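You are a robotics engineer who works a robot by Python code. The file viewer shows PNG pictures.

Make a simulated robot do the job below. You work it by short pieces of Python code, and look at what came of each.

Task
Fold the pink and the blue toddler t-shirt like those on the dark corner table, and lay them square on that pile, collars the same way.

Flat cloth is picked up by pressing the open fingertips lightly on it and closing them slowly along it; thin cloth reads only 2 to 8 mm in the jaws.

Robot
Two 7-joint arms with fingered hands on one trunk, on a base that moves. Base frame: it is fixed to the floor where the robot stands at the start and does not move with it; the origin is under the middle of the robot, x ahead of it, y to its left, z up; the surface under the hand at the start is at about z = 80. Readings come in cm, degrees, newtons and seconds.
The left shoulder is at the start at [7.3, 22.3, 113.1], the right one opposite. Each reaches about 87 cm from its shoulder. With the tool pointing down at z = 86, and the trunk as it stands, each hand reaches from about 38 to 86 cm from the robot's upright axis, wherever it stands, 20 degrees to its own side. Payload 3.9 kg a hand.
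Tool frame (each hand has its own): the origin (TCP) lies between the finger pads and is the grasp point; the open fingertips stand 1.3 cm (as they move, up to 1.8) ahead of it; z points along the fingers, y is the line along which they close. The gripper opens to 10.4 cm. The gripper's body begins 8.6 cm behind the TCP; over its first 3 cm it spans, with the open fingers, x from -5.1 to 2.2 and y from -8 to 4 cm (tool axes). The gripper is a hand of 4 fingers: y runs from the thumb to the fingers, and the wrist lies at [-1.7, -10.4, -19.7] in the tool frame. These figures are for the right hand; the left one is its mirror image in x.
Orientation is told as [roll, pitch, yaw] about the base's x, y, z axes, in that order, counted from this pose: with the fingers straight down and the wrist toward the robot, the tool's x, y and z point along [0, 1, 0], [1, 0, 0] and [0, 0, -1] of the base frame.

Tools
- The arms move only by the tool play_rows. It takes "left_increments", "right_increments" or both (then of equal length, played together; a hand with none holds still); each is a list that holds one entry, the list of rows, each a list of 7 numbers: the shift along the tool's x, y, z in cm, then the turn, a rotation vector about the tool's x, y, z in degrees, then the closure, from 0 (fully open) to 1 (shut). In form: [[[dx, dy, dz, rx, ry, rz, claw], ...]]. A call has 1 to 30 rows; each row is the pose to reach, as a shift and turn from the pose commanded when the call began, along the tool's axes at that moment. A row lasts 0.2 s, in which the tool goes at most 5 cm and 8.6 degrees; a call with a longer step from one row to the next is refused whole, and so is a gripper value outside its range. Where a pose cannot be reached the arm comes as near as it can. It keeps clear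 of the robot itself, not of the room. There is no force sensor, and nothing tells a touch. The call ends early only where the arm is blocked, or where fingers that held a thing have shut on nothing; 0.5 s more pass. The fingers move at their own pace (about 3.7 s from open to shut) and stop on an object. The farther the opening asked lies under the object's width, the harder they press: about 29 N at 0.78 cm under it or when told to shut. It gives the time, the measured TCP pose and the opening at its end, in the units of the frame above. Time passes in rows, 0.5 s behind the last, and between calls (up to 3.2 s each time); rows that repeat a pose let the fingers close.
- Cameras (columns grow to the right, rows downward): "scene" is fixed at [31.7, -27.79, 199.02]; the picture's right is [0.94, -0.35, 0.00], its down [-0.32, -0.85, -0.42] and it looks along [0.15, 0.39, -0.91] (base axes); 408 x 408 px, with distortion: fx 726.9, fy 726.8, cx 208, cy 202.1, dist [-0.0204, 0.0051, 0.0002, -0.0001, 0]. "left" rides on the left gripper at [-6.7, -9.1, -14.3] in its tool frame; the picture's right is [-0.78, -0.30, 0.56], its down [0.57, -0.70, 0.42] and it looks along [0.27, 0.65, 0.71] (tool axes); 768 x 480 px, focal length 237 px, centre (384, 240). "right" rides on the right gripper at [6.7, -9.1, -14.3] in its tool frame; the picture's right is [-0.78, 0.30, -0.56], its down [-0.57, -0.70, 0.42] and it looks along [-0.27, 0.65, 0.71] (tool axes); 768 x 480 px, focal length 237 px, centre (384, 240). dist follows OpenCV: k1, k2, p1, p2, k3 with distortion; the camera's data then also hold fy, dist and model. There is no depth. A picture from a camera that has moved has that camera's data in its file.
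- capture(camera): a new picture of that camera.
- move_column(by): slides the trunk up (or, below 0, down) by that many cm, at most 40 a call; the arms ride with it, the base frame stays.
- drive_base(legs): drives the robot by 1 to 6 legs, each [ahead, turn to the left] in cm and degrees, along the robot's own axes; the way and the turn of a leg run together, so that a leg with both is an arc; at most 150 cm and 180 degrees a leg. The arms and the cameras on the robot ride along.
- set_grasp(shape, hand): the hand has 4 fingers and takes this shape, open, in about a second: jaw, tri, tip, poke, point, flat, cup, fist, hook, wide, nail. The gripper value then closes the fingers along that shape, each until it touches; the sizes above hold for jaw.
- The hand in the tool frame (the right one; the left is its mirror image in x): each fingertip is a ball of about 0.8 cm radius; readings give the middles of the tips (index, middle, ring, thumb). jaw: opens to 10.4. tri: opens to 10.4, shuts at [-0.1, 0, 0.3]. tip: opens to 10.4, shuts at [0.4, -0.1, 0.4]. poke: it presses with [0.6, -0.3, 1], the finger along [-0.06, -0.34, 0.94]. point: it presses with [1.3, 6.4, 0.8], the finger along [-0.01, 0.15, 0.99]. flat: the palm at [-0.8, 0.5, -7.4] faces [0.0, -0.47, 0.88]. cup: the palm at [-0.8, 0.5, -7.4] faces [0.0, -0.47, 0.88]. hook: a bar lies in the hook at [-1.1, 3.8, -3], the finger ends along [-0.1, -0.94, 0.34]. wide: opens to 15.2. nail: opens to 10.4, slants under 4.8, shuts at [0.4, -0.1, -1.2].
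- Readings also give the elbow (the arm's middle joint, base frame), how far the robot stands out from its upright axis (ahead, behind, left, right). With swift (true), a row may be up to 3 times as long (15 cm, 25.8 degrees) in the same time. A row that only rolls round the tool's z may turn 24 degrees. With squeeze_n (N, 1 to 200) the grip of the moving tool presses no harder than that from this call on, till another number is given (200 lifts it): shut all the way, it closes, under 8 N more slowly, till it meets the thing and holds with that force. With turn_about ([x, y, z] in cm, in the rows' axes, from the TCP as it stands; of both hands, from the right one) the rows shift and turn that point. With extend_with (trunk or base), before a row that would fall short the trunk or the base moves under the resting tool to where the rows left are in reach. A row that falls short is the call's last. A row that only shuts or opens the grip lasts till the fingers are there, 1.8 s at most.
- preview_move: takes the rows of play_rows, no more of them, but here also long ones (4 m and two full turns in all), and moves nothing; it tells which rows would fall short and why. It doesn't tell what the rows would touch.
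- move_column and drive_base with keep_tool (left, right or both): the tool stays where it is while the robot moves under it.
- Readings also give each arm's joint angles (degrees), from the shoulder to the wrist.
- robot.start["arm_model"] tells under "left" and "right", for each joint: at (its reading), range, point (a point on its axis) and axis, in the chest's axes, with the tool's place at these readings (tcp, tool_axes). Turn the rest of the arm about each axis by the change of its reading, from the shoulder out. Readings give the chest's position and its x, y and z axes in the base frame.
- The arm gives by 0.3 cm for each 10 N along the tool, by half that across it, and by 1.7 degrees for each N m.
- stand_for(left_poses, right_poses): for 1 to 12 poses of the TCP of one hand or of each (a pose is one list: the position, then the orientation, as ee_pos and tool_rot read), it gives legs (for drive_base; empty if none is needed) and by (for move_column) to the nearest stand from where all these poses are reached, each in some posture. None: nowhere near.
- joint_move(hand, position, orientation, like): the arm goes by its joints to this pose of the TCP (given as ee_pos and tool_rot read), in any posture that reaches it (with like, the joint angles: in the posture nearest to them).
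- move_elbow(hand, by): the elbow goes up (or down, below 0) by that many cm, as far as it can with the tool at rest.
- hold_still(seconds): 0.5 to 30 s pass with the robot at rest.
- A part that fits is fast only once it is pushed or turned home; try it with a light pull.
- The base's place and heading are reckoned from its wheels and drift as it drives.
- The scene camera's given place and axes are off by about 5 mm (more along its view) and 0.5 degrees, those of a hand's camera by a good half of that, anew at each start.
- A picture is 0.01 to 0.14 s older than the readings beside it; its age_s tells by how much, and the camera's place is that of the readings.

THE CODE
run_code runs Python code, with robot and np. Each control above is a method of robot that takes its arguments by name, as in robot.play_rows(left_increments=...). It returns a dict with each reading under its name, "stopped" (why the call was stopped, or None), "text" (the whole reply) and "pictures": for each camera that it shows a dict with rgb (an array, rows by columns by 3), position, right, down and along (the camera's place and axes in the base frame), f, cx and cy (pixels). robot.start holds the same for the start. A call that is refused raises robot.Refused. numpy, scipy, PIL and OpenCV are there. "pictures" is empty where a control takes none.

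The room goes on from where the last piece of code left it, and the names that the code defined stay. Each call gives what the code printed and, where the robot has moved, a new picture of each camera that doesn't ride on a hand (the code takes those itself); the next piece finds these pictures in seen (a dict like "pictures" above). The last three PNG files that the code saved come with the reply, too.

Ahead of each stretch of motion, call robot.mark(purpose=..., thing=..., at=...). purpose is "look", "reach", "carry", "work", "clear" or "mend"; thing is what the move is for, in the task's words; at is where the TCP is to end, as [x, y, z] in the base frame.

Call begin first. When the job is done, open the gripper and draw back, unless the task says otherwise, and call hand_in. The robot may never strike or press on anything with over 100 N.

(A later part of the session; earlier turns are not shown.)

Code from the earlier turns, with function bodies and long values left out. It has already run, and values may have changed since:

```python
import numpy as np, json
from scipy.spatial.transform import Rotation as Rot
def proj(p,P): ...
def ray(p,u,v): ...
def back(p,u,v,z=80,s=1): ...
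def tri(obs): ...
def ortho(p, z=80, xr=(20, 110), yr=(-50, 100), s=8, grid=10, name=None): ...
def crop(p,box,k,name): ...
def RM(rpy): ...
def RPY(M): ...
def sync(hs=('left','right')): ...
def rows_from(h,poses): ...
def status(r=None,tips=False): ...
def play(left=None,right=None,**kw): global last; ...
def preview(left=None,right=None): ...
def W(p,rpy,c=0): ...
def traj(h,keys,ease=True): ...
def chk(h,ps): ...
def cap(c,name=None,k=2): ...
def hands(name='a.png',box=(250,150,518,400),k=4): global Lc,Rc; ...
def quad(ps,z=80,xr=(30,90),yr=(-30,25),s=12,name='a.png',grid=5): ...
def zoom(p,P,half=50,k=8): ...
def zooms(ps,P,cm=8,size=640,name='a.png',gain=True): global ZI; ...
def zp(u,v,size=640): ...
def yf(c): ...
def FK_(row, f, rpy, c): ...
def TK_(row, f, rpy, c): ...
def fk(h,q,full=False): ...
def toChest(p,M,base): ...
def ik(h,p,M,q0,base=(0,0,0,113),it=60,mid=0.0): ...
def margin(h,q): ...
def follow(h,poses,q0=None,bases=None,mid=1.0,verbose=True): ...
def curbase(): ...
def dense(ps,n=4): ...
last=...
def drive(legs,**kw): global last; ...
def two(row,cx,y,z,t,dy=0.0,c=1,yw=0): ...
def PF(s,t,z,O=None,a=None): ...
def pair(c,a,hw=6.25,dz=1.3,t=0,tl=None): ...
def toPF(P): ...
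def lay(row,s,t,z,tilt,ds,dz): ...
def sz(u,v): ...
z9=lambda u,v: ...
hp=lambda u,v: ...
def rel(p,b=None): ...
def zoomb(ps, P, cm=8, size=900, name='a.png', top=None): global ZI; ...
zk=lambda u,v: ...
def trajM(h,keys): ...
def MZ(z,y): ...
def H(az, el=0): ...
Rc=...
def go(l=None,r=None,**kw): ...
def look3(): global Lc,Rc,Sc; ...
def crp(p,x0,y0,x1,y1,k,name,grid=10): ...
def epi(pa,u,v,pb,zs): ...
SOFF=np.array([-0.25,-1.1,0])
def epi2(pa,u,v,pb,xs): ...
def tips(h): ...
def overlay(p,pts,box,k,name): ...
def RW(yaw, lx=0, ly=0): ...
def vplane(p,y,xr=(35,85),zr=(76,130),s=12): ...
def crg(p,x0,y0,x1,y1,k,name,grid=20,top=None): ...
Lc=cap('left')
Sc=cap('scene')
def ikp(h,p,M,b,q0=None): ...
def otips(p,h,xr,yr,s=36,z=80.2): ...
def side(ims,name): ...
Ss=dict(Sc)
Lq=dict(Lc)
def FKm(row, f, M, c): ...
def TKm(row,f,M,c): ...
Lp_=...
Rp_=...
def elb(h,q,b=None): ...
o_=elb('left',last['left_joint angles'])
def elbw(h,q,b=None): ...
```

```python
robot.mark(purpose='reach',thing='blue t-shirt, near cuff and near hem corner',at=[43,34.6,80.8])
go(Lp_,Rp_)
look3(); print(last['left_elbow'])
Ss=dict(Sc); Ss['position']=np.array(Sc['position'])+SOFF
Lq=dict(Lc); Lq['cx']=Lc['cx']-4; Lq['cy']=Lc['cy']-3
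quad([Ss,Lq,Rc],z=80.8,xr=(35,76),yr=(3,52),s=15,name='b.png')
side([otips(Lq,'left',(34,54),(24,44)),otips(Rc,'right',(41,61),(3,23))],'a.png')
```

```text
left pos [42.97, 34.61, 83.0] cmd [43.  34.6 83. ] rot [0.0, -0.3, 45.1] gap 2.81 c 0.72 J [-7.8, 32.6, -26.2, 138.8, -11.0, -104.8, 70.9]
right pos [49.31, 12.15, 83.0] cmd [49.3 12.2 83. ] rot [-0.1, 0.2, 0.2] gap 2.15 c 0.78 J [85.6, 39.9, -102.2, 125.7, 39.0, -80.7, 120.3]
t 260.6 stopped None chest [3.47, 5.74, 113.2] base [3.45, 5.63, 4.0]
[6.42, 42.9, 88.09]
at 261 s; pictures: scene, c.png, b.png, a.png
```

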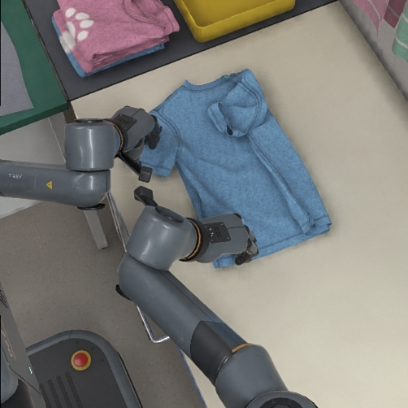

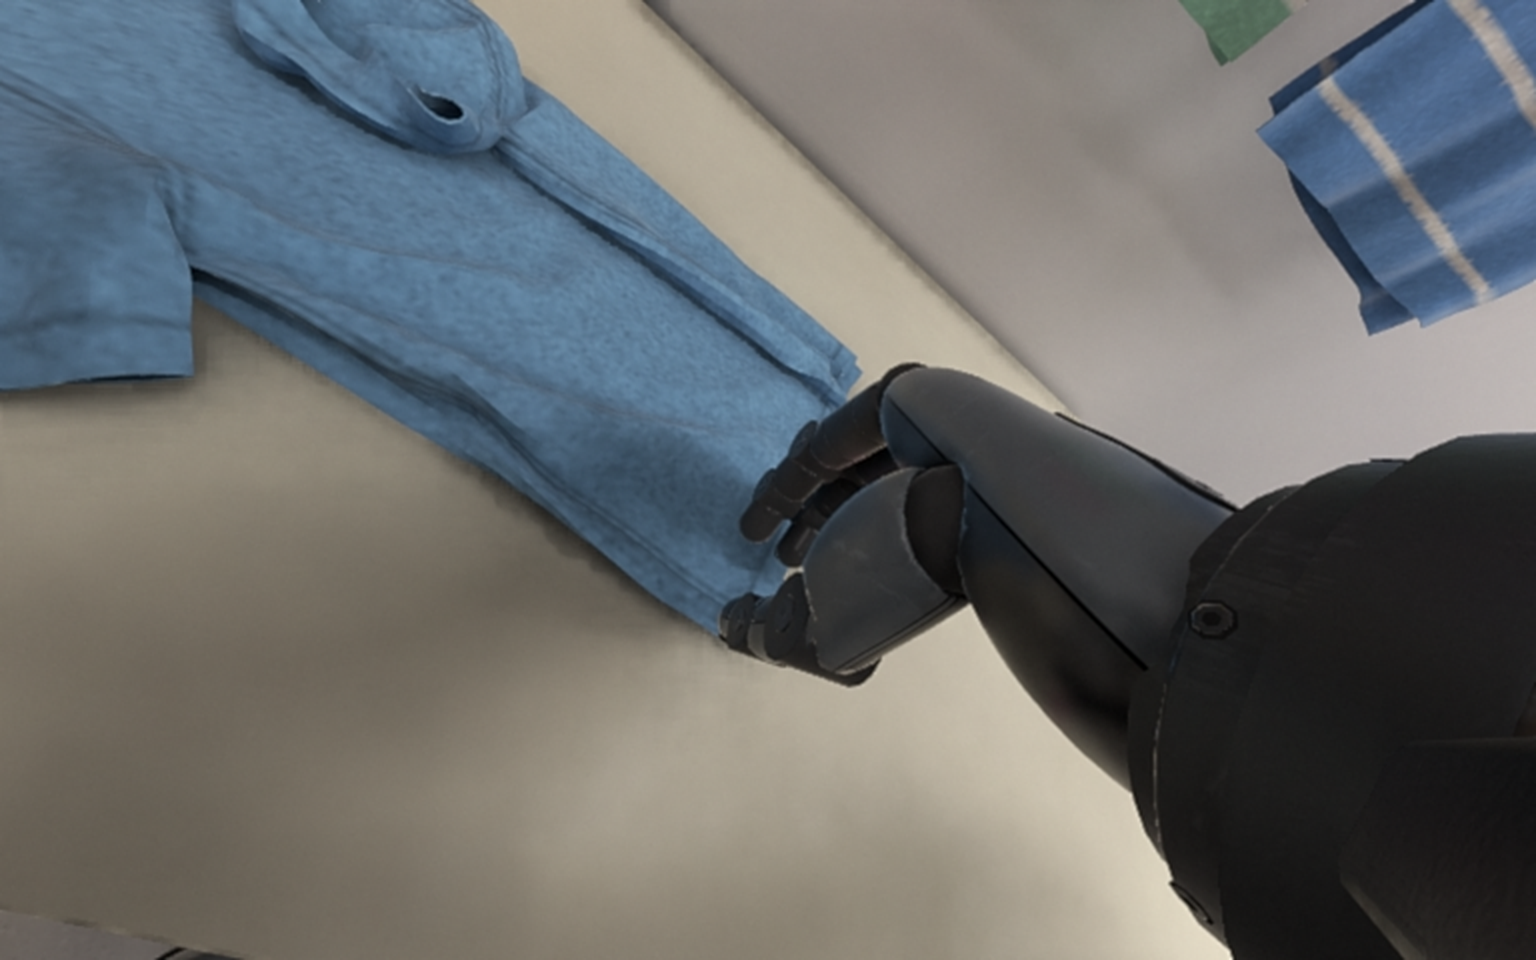

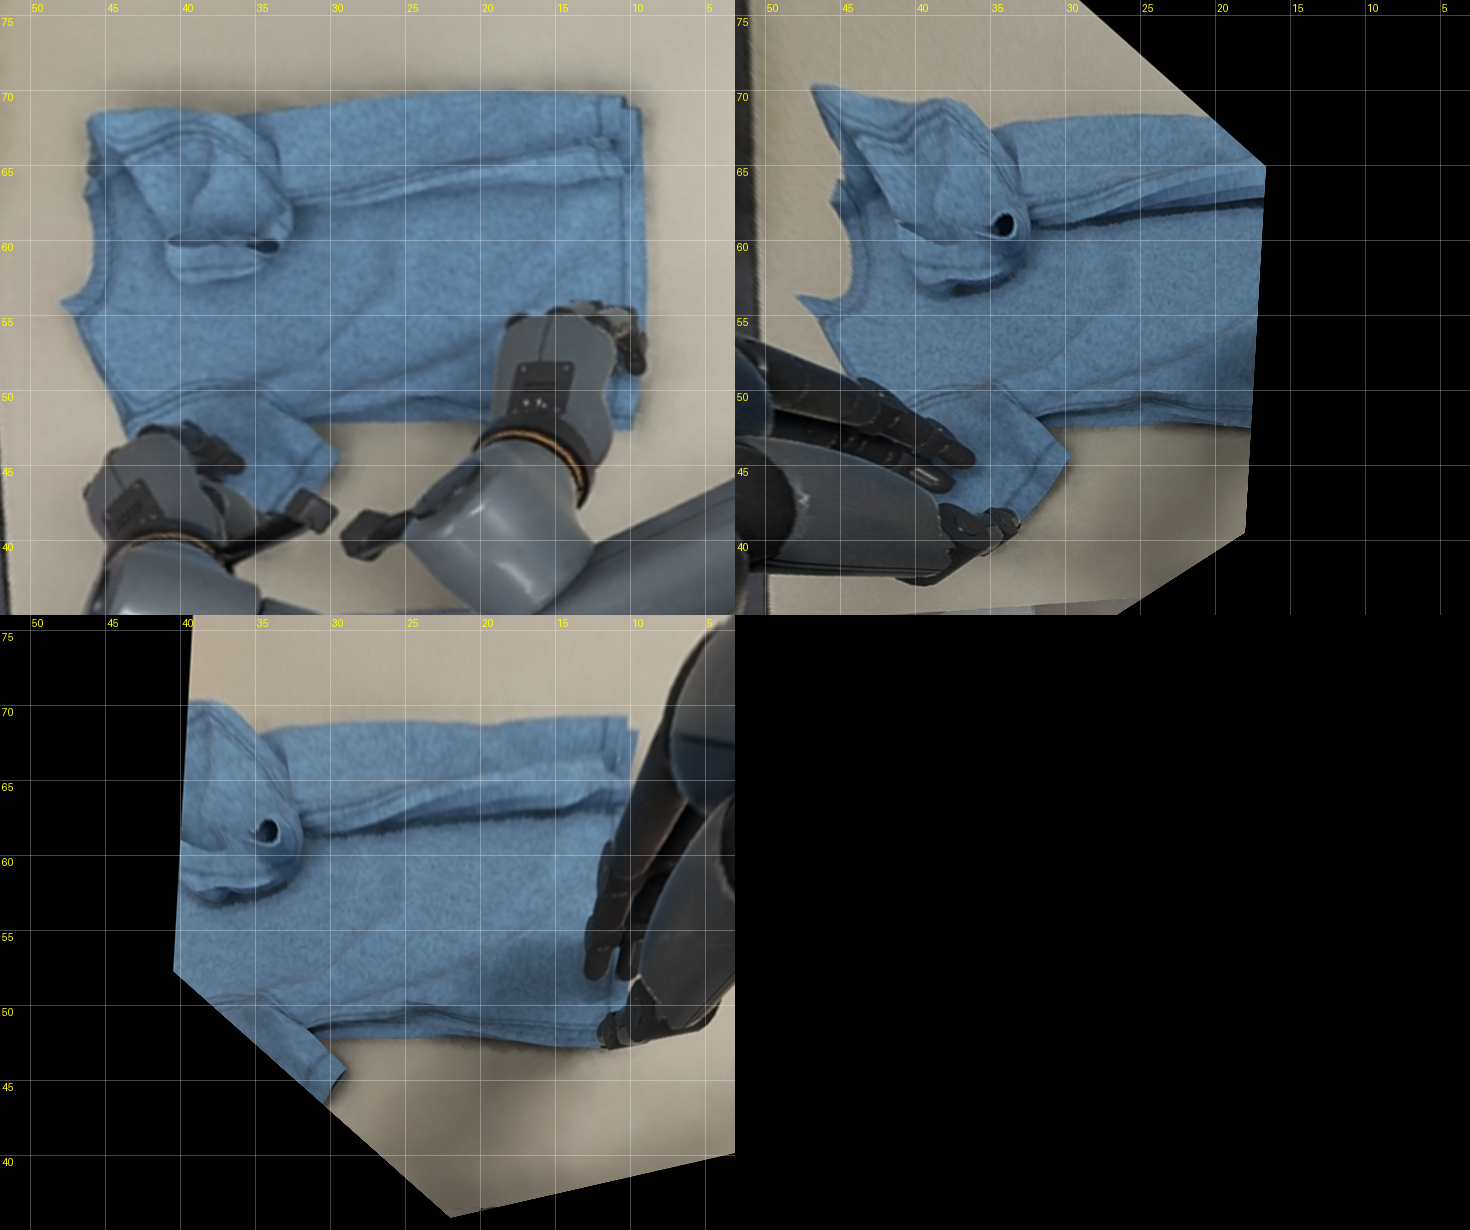

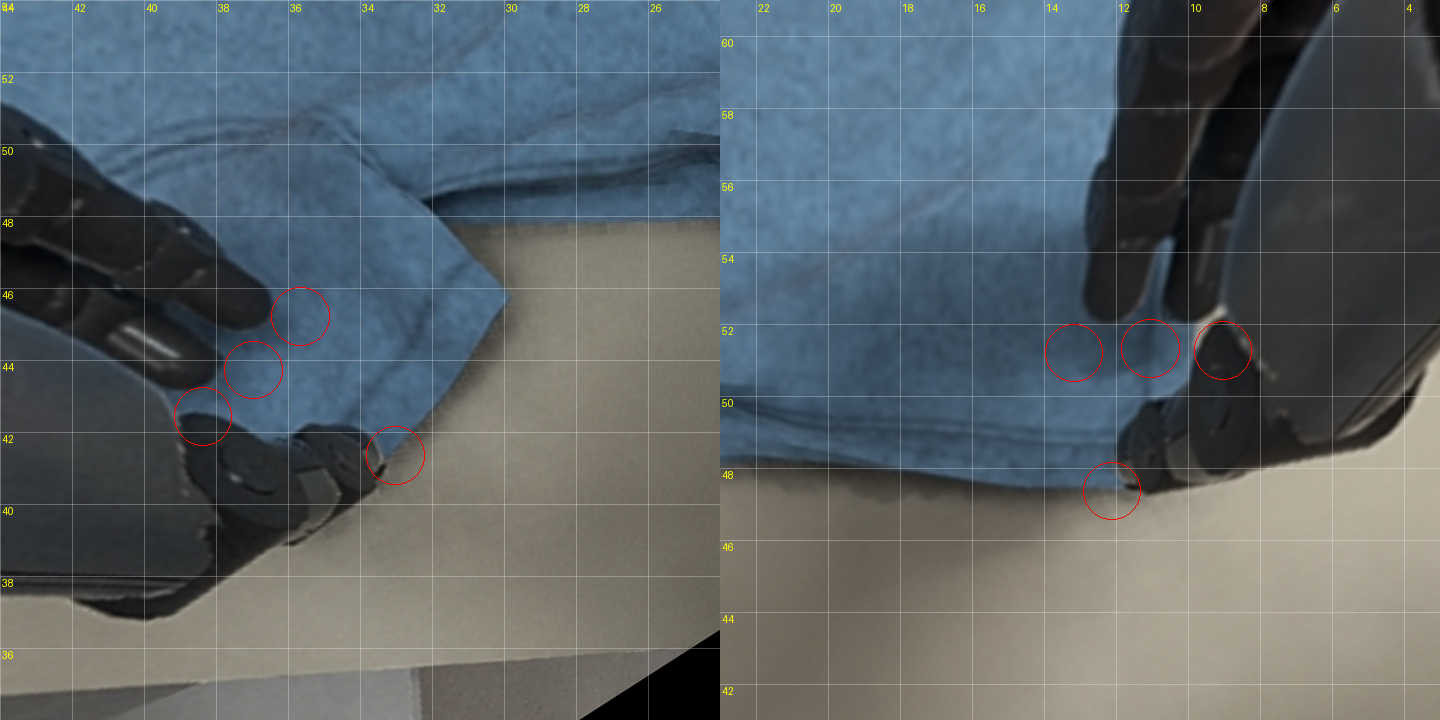

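```python
Lp_=trajM('left',[(4,(51,35.5,85.5),RW(33,-5),0.72),FKm(8,(62.3,38.0,84.6),RW(20,-12),0.72),FKm(11,(62.3,37.8,81.6),RW(20,-13),0.72),FKm(15,(57.8,36.3,81.5),RW(20,-13),0.72),FKm(19,(53.3,34.8,81.5),RW(24,-13),0.72),(22,(47.5,34.2,84.3),RW(35,-6),0.72),(26,(42.9,34.5,83),RW(45,0),0.72)])
print(chk('left',Lp_)); 
robot.mark(purpose='work',thing='blue t-shirt, smooth the curled cuff',at=[51.2,33.9,82.3])
go(Lp_,None)
look3(); print(last['left_elbow'])
Ss=dict(Sc); Ss['position']=np.array(Sc['position'])+SOFF
Lq=dict(Lc); Lq['cx']=Lc['cx']-4; Lq['cy']=Lc['cy']-3
quad([Ss,Lq],z=80.8,xr=(35,76),yr=(3,52),s=15,name='b.png')
side([otips(Lq,'left',(34,54),(24,44)),otips(Rc,'right',(41,61),(3,23))],'a.png')
```

```text
(np.float64(3.11), np.float64(5.12))
left pos [42.84, 34.51, 83.1] cmd [42.9 34.5 83. ] rot [0.0, -0.2, 45.1] gap 2.81 c 0.72 J [-7.5, 33.1, -26.4, 139.2, -10.6, -105.4, 71.4]
right pos [49.33, 12.16, 83.01] cmd [49.3 12.2 83. ] rot [-0.1, 0.2, 0.2] gap 2.15 c 0.78 J [85.7, 40.0, -102.0, 125.8, 39.2, -80.7, 120.2]
t 266.1 stopped None chest [3.45, 5.75, 113.08] base [3.45, 5.63, 4.0]
[6.61, 43.11, 88.11]
at 266 s; pictures: scene, c.png, b.png, a.png
```

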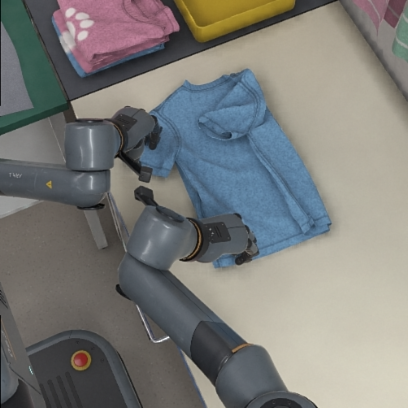

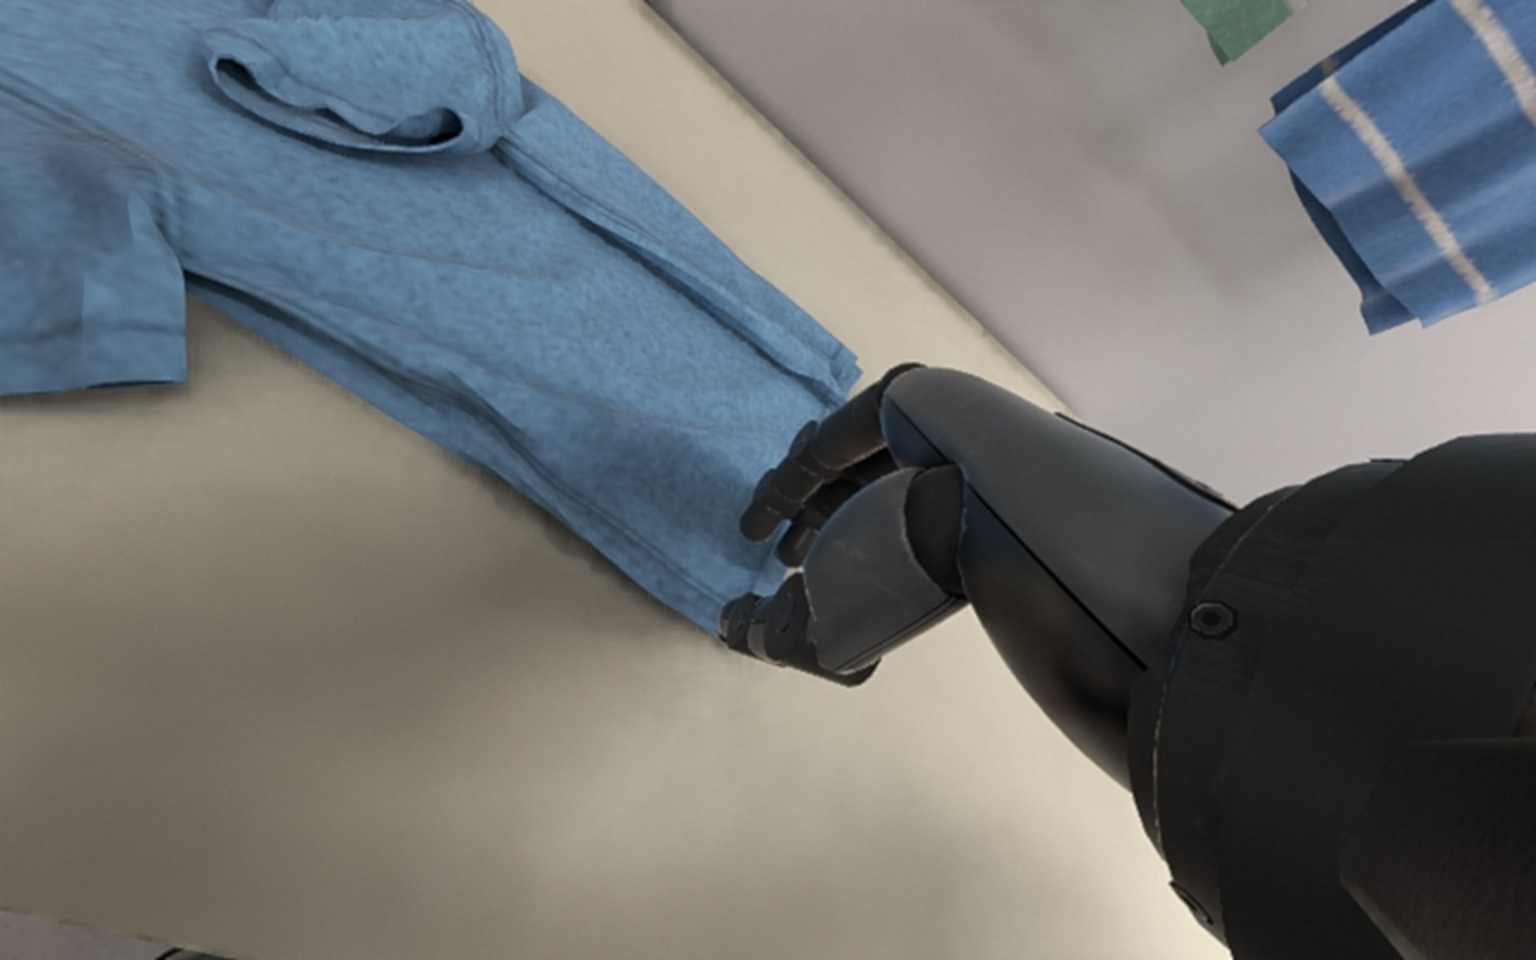

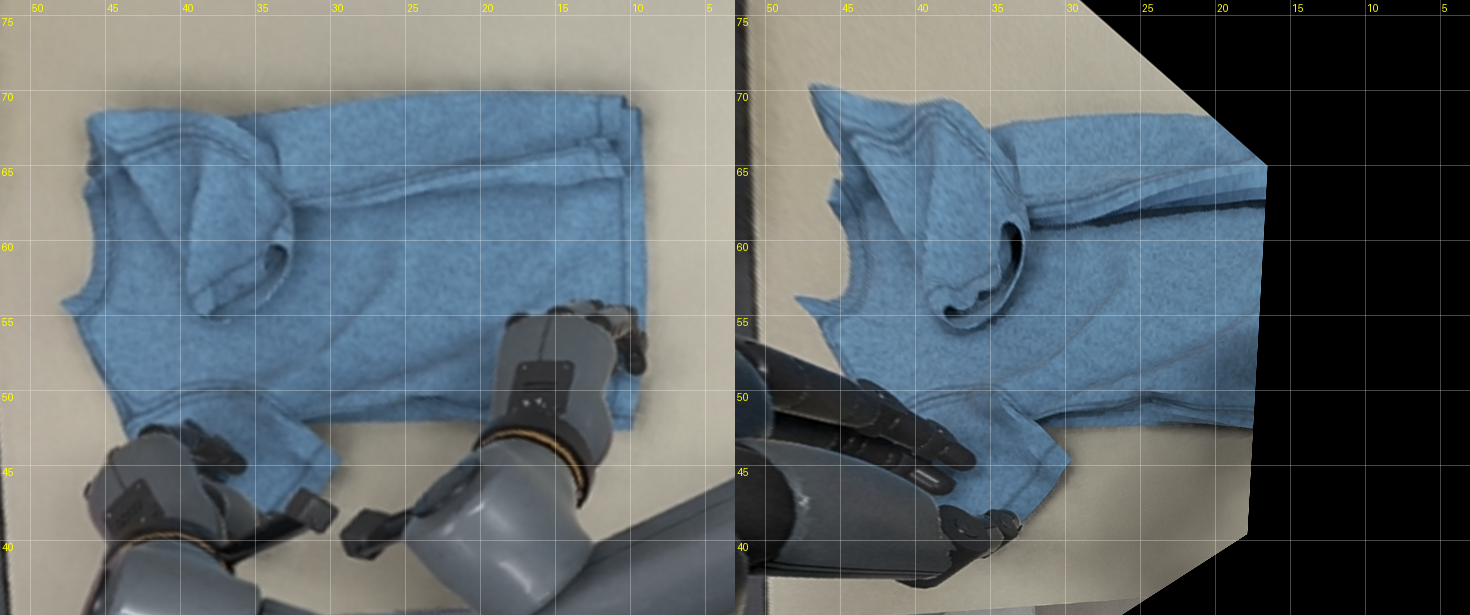

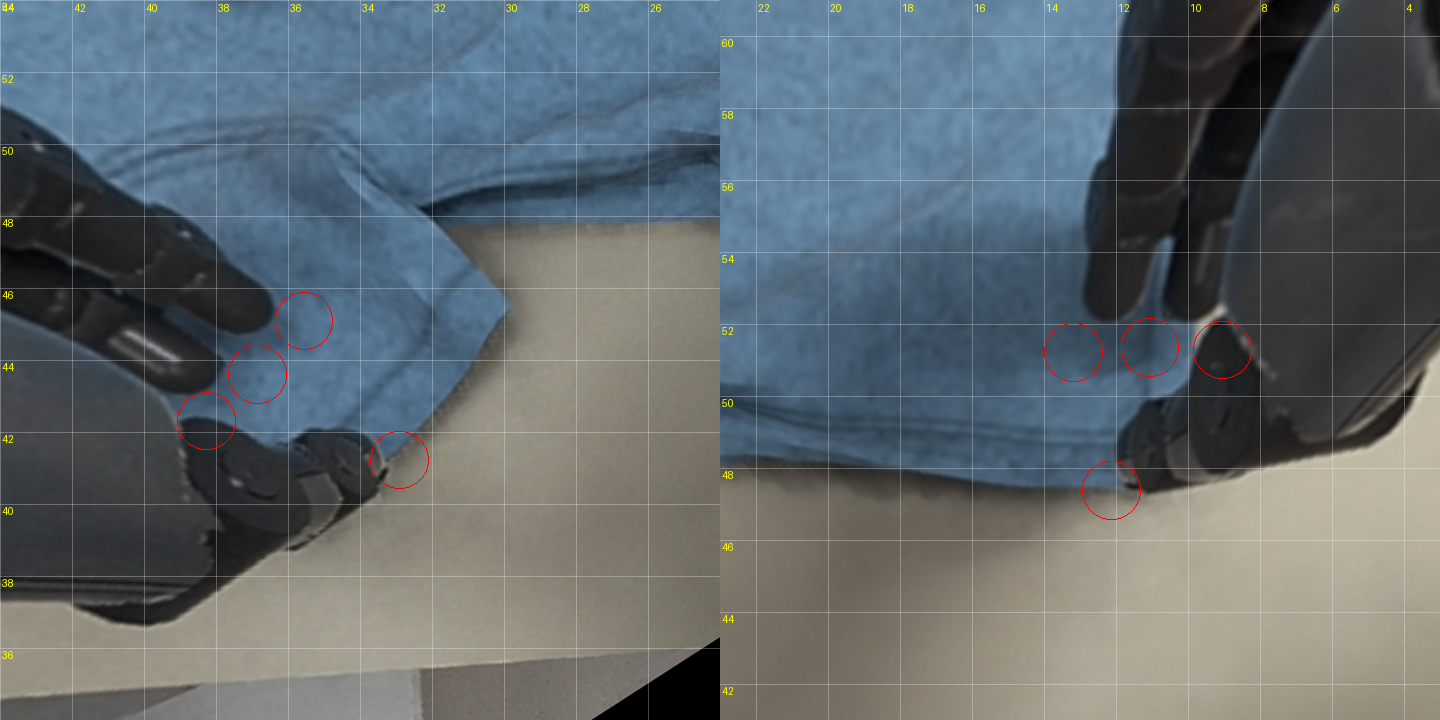

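```python
robot.mark(purpose='reach',thing='blue t-shirt, near cuff and near hem corner',at=[43.4,35.1,80.8])
Lp_=trajM('left',[(3,(42.8,34.55,80.75),RW(45),0.72),(4,(42.8,34.55,80.72),RW(45),0.73),(12,(43.45,35.2,80.75),RW(45),1.0),(14,(43.45,35.2,80.8),RW(45),1.0),(17,(43.5,35.8,83.6),RW(42,-4),1.0)])
Rp_=trajM('right',[(3,(48.95,12.2,80.75),RW(0),0.78),(4,(48.95,12.2,80.72),RW(0),0.785),(12,(49.7,12.2,80.75),RW(0),1.0),(14,(49.7,12.2,80.8),RW(0),1.0),(17,(49.8,12.2,82.4),RW(0,-4),1.0)])
go(Lp_,Rp_)
look3()
Ss=dict(Sc); Ss['position']=np.array(Sc['position'])+SOFF
quad([Ss],z=80.8,xr=(33,78),yr=(3,52),s=18,name='a.png')
print(last['left_fingertips'],last['right_fingertips'])
```

```text
left pos [43.47, 35.81, 83.62] cmd [43.5 35.8 83.6] rot [2.5, 2.7, 42.0] gap 0.17 c 1.0 J [-5.0, 33.7, -22.2, 138.3, -3.9, -107.2, 65.8]
right pos [49.77, 12.14, 82.42] cmd [49.8 12.2 82.4] rot [-0.1, 4.1, 0.0] gap 0.4 c 1.0 J [85.7, 40.4, -101.0, 123.7, 43.7, -77.7, 117.3]
t 270.7 stopped None chest [3.47, 5.77, 113.09] base [3.45, 5.63, 4.0]
[[-0.82, 1.24, 0.36], [1.13, 1.01, 0.38], [2.99, 0.53, 0.02], [-0.08, -0.13, -0.01]] [[0.71, 0.75, 0.31], [-1.03, 0.87, 0.36], [-3.04, 0.49, -0.02], [0.02, -0.29, -0.01]]
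at 271 s; pictures: scene, b.png, c.png, a.png
```

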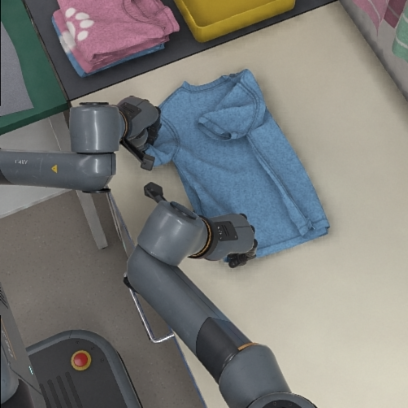

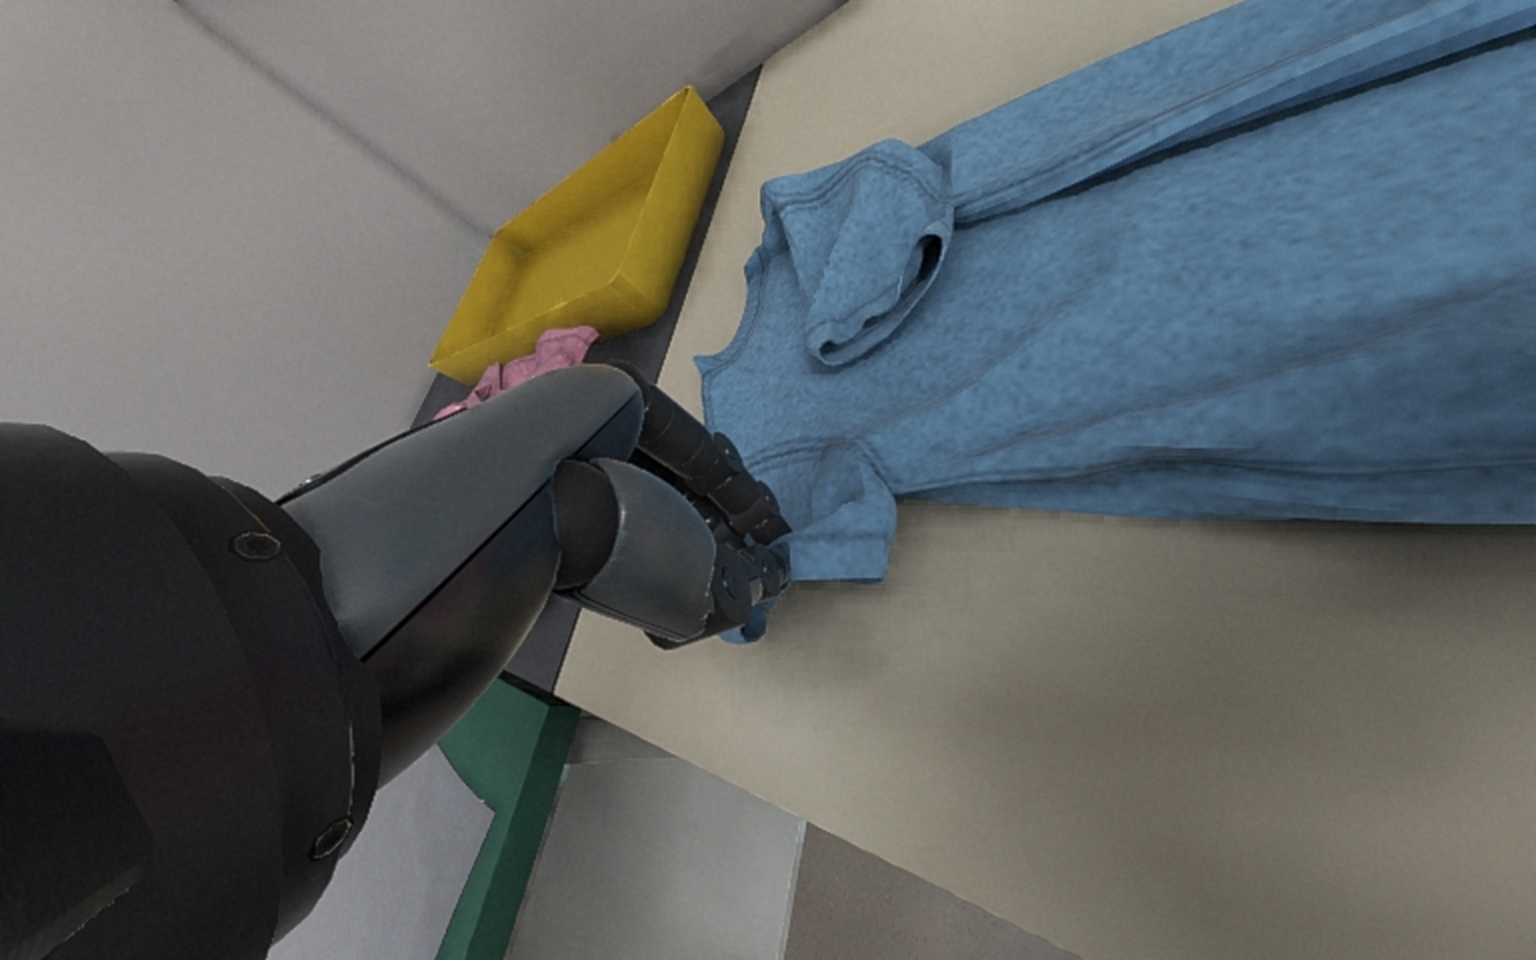

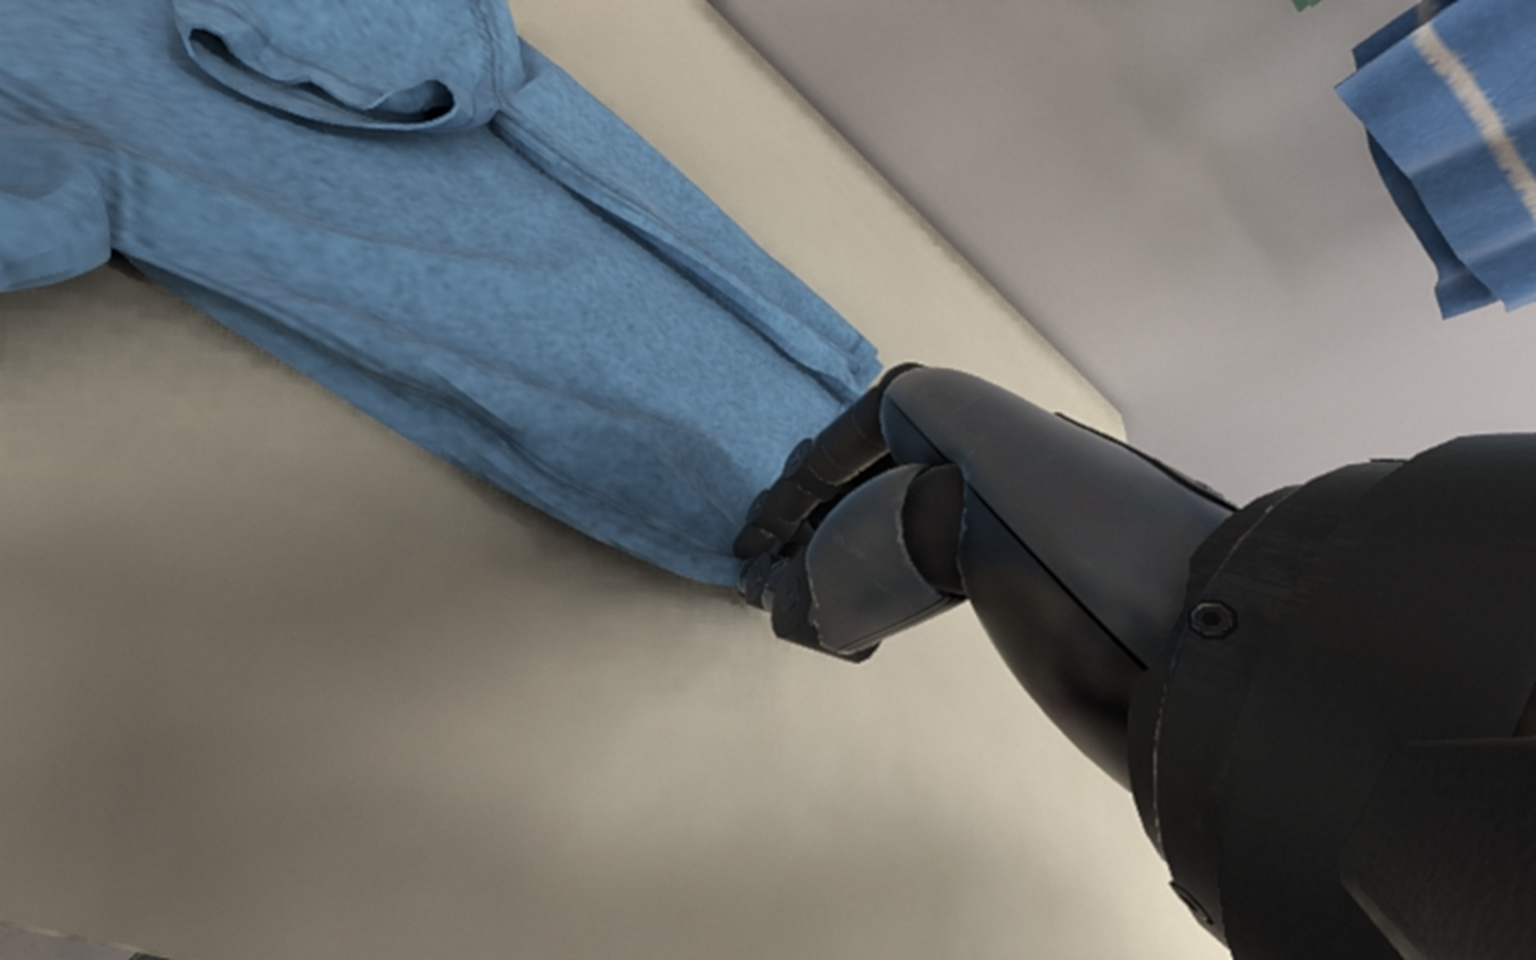

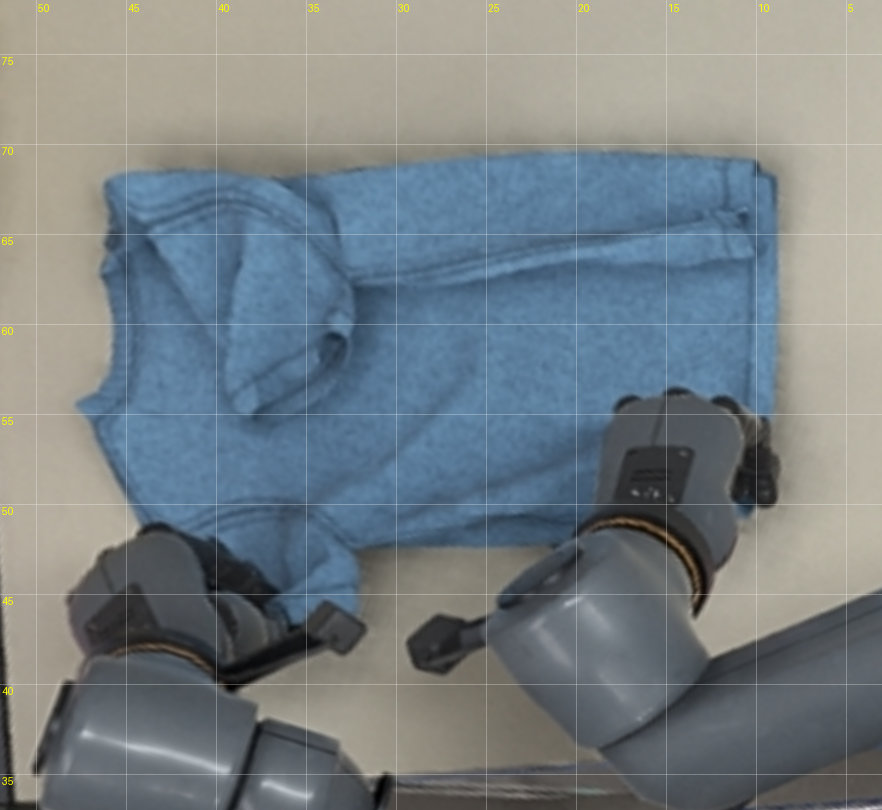

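```python
Lp_=trajM('left',[(4,(46.8,36.8,88.2),RW(25,-8),1),(8,(52.2,37.4,89.4),RW(5,-16),1),(12,(56.8,37.7,87.0),RW(-15,-25),1),(16,(59.0,37.7,83.8),RW(-28,-31),1)])
Rp_=trajM('right',[(4,(50.7,12.2,83.8),RW(0,-12),1),(8,(52.4,12.2,84.2),RW(1,-21),1),(12,(53.8,12.2,83.4),RW(2,-30),1),(16,(54.6,12.25,82.5),RW(2,-35),1)])
print(chk('left',Lp_),chk('right',Rp_)); follow('left',Lp_[1::2]); follow('right',Rp_[3::4]); print(preview(Lp_,Rp_))
```

```text
(np.float64(1.91), np.float64(5.84)) (np.float64(0.55), np.float64(2.62))
left [44.6 36.2 85.7] [ 3.  4. 36.] J [  -2.   34.  -18.  138.    3. -109.   59.] err 0.0 0.0 elb z 89
left [46.8 36.8 88.2] [ 3.  7. 25.] J [   5.   51.  -15.  139.   26. -103.   60.] err 0.0 0.0 elb z 95
left [49.4 37.1 89. ] [ 3. 12. 16.] J [ 13.  68. -19. 134.  48. -91.  60.] err 0.0 0.0 elb z 103
left [52.2 37.4 89.4] [ 1. 16.  5.] J [ 25.  74. -27. 126.  61. -83.  50.] err 0.0 0.0 elb z 107
left [54.7 37.6 88.5] [-2. 21. -6.] J [ 35.  74. -35. 115.  72. -79.  36.] err 0.0 0.0 elb z 108
left [56.8 37.7 87. ] [ -7.  24. -16.] J [ 43.  70. -42. 104.  81. -78.  22.] err 0.0 0.0 elb z 108
left [58.3 37.7 85.1] [-13.  26. -26.] J [ 49.  66. -48.  93.  88. -78.   9.] err 0.0 0.0 elb z 108
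left [59.  37.7 83.8] [-16.  27. -32.] J [ 53.  63. -52.  86.  93. -78.   1.] err 0.0 0.0 elb z 108
right [50.7 12.2 83.8] [-0. 12. -0.] J [ 85.  42. -94. 120.  55. -76. 108.] err 0.0 0.0 elb z 115
right [52.4 12.2 84.2] [ 0. 21.  1.] J [ 84.  42. -90. 112.  68. -73.  96.] err 0.0 0.0 elb z 115
right [53.8 12.2 83.4] [ 1. 30.  2.] J [ 84.  39. -88. 102.  80. -72.  85.] err 0.0 0.0 elb z 114
right [54.6 12.2 82.5] [ 1. 35.  2.] J [ 83.  36. -87.  95.  86. -73.  79.] err 0.0 0.0 elb z 113
every row is in reach
left fingertips at the last pose, as now bent (base frame): [[59.4, 36.4, 83.1], [59.9, 38.2, 82.8], [60.5, 40.2, 83.0], [58.8, 37.7, 83.9]]
right fingertips at the last pose, as now bent (base frame): [[55.0, 13.0, 81.8], [55.2, 11.2, 81.7], [55.1, 9.2, 82.2], [54.3, 12.2, 82.7]]
at 271 s; pictures: scene
```

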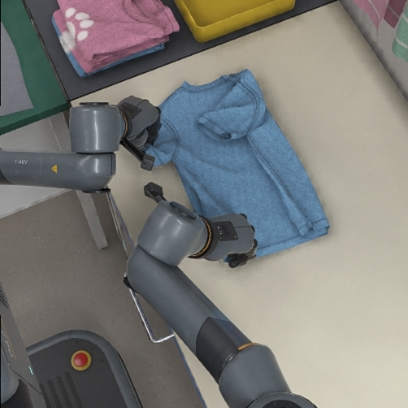

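```python
robot.mark(purpose='work',thing='blue t-shirt, fold the near side in',at=[59,37.7,83.8])
go(Lp_,Rp_)
look3(); print(last['left_elbow'])
Ss=dict(Sc); Ss['position']=np.array(Sc['position'])+SOFF
Lq=dict(Lc); Lq['cx']=Lc['cx']-4; Lq['cy']=Lc['cy']-3
quad([Ss,Lq,Rc],z=81,xr=(42,76),yr=(3,52),s=15,name='a.png')
```

```text
left pos [58.92, 37.66, 83.82] cmd [59.  37.7 83.8] rot [-15.8, 27.0, -31.6] gap 0.17 c 1.0 J [36.7, 39.9, -16.3, 83.8, 63.6, -101.1, -3.0]
right pos [54.58, 12.19, 82.53] cmd [54.6  12.25 82.5 ] rot [1.4, 34.9, 2.5] gap 0.36 c 1.0 J [84.5, 36.3, -88.7, 95.8, 86.9, -71.7, 79.0]
t 274.9 stopped None chest [3.46, 5.75, 113.04] base [3.45, 5.63, 4.0]
[27.41, 45.48, 97.48]
at 276 s; pictures: scene, b.png, c.png, a.png
```

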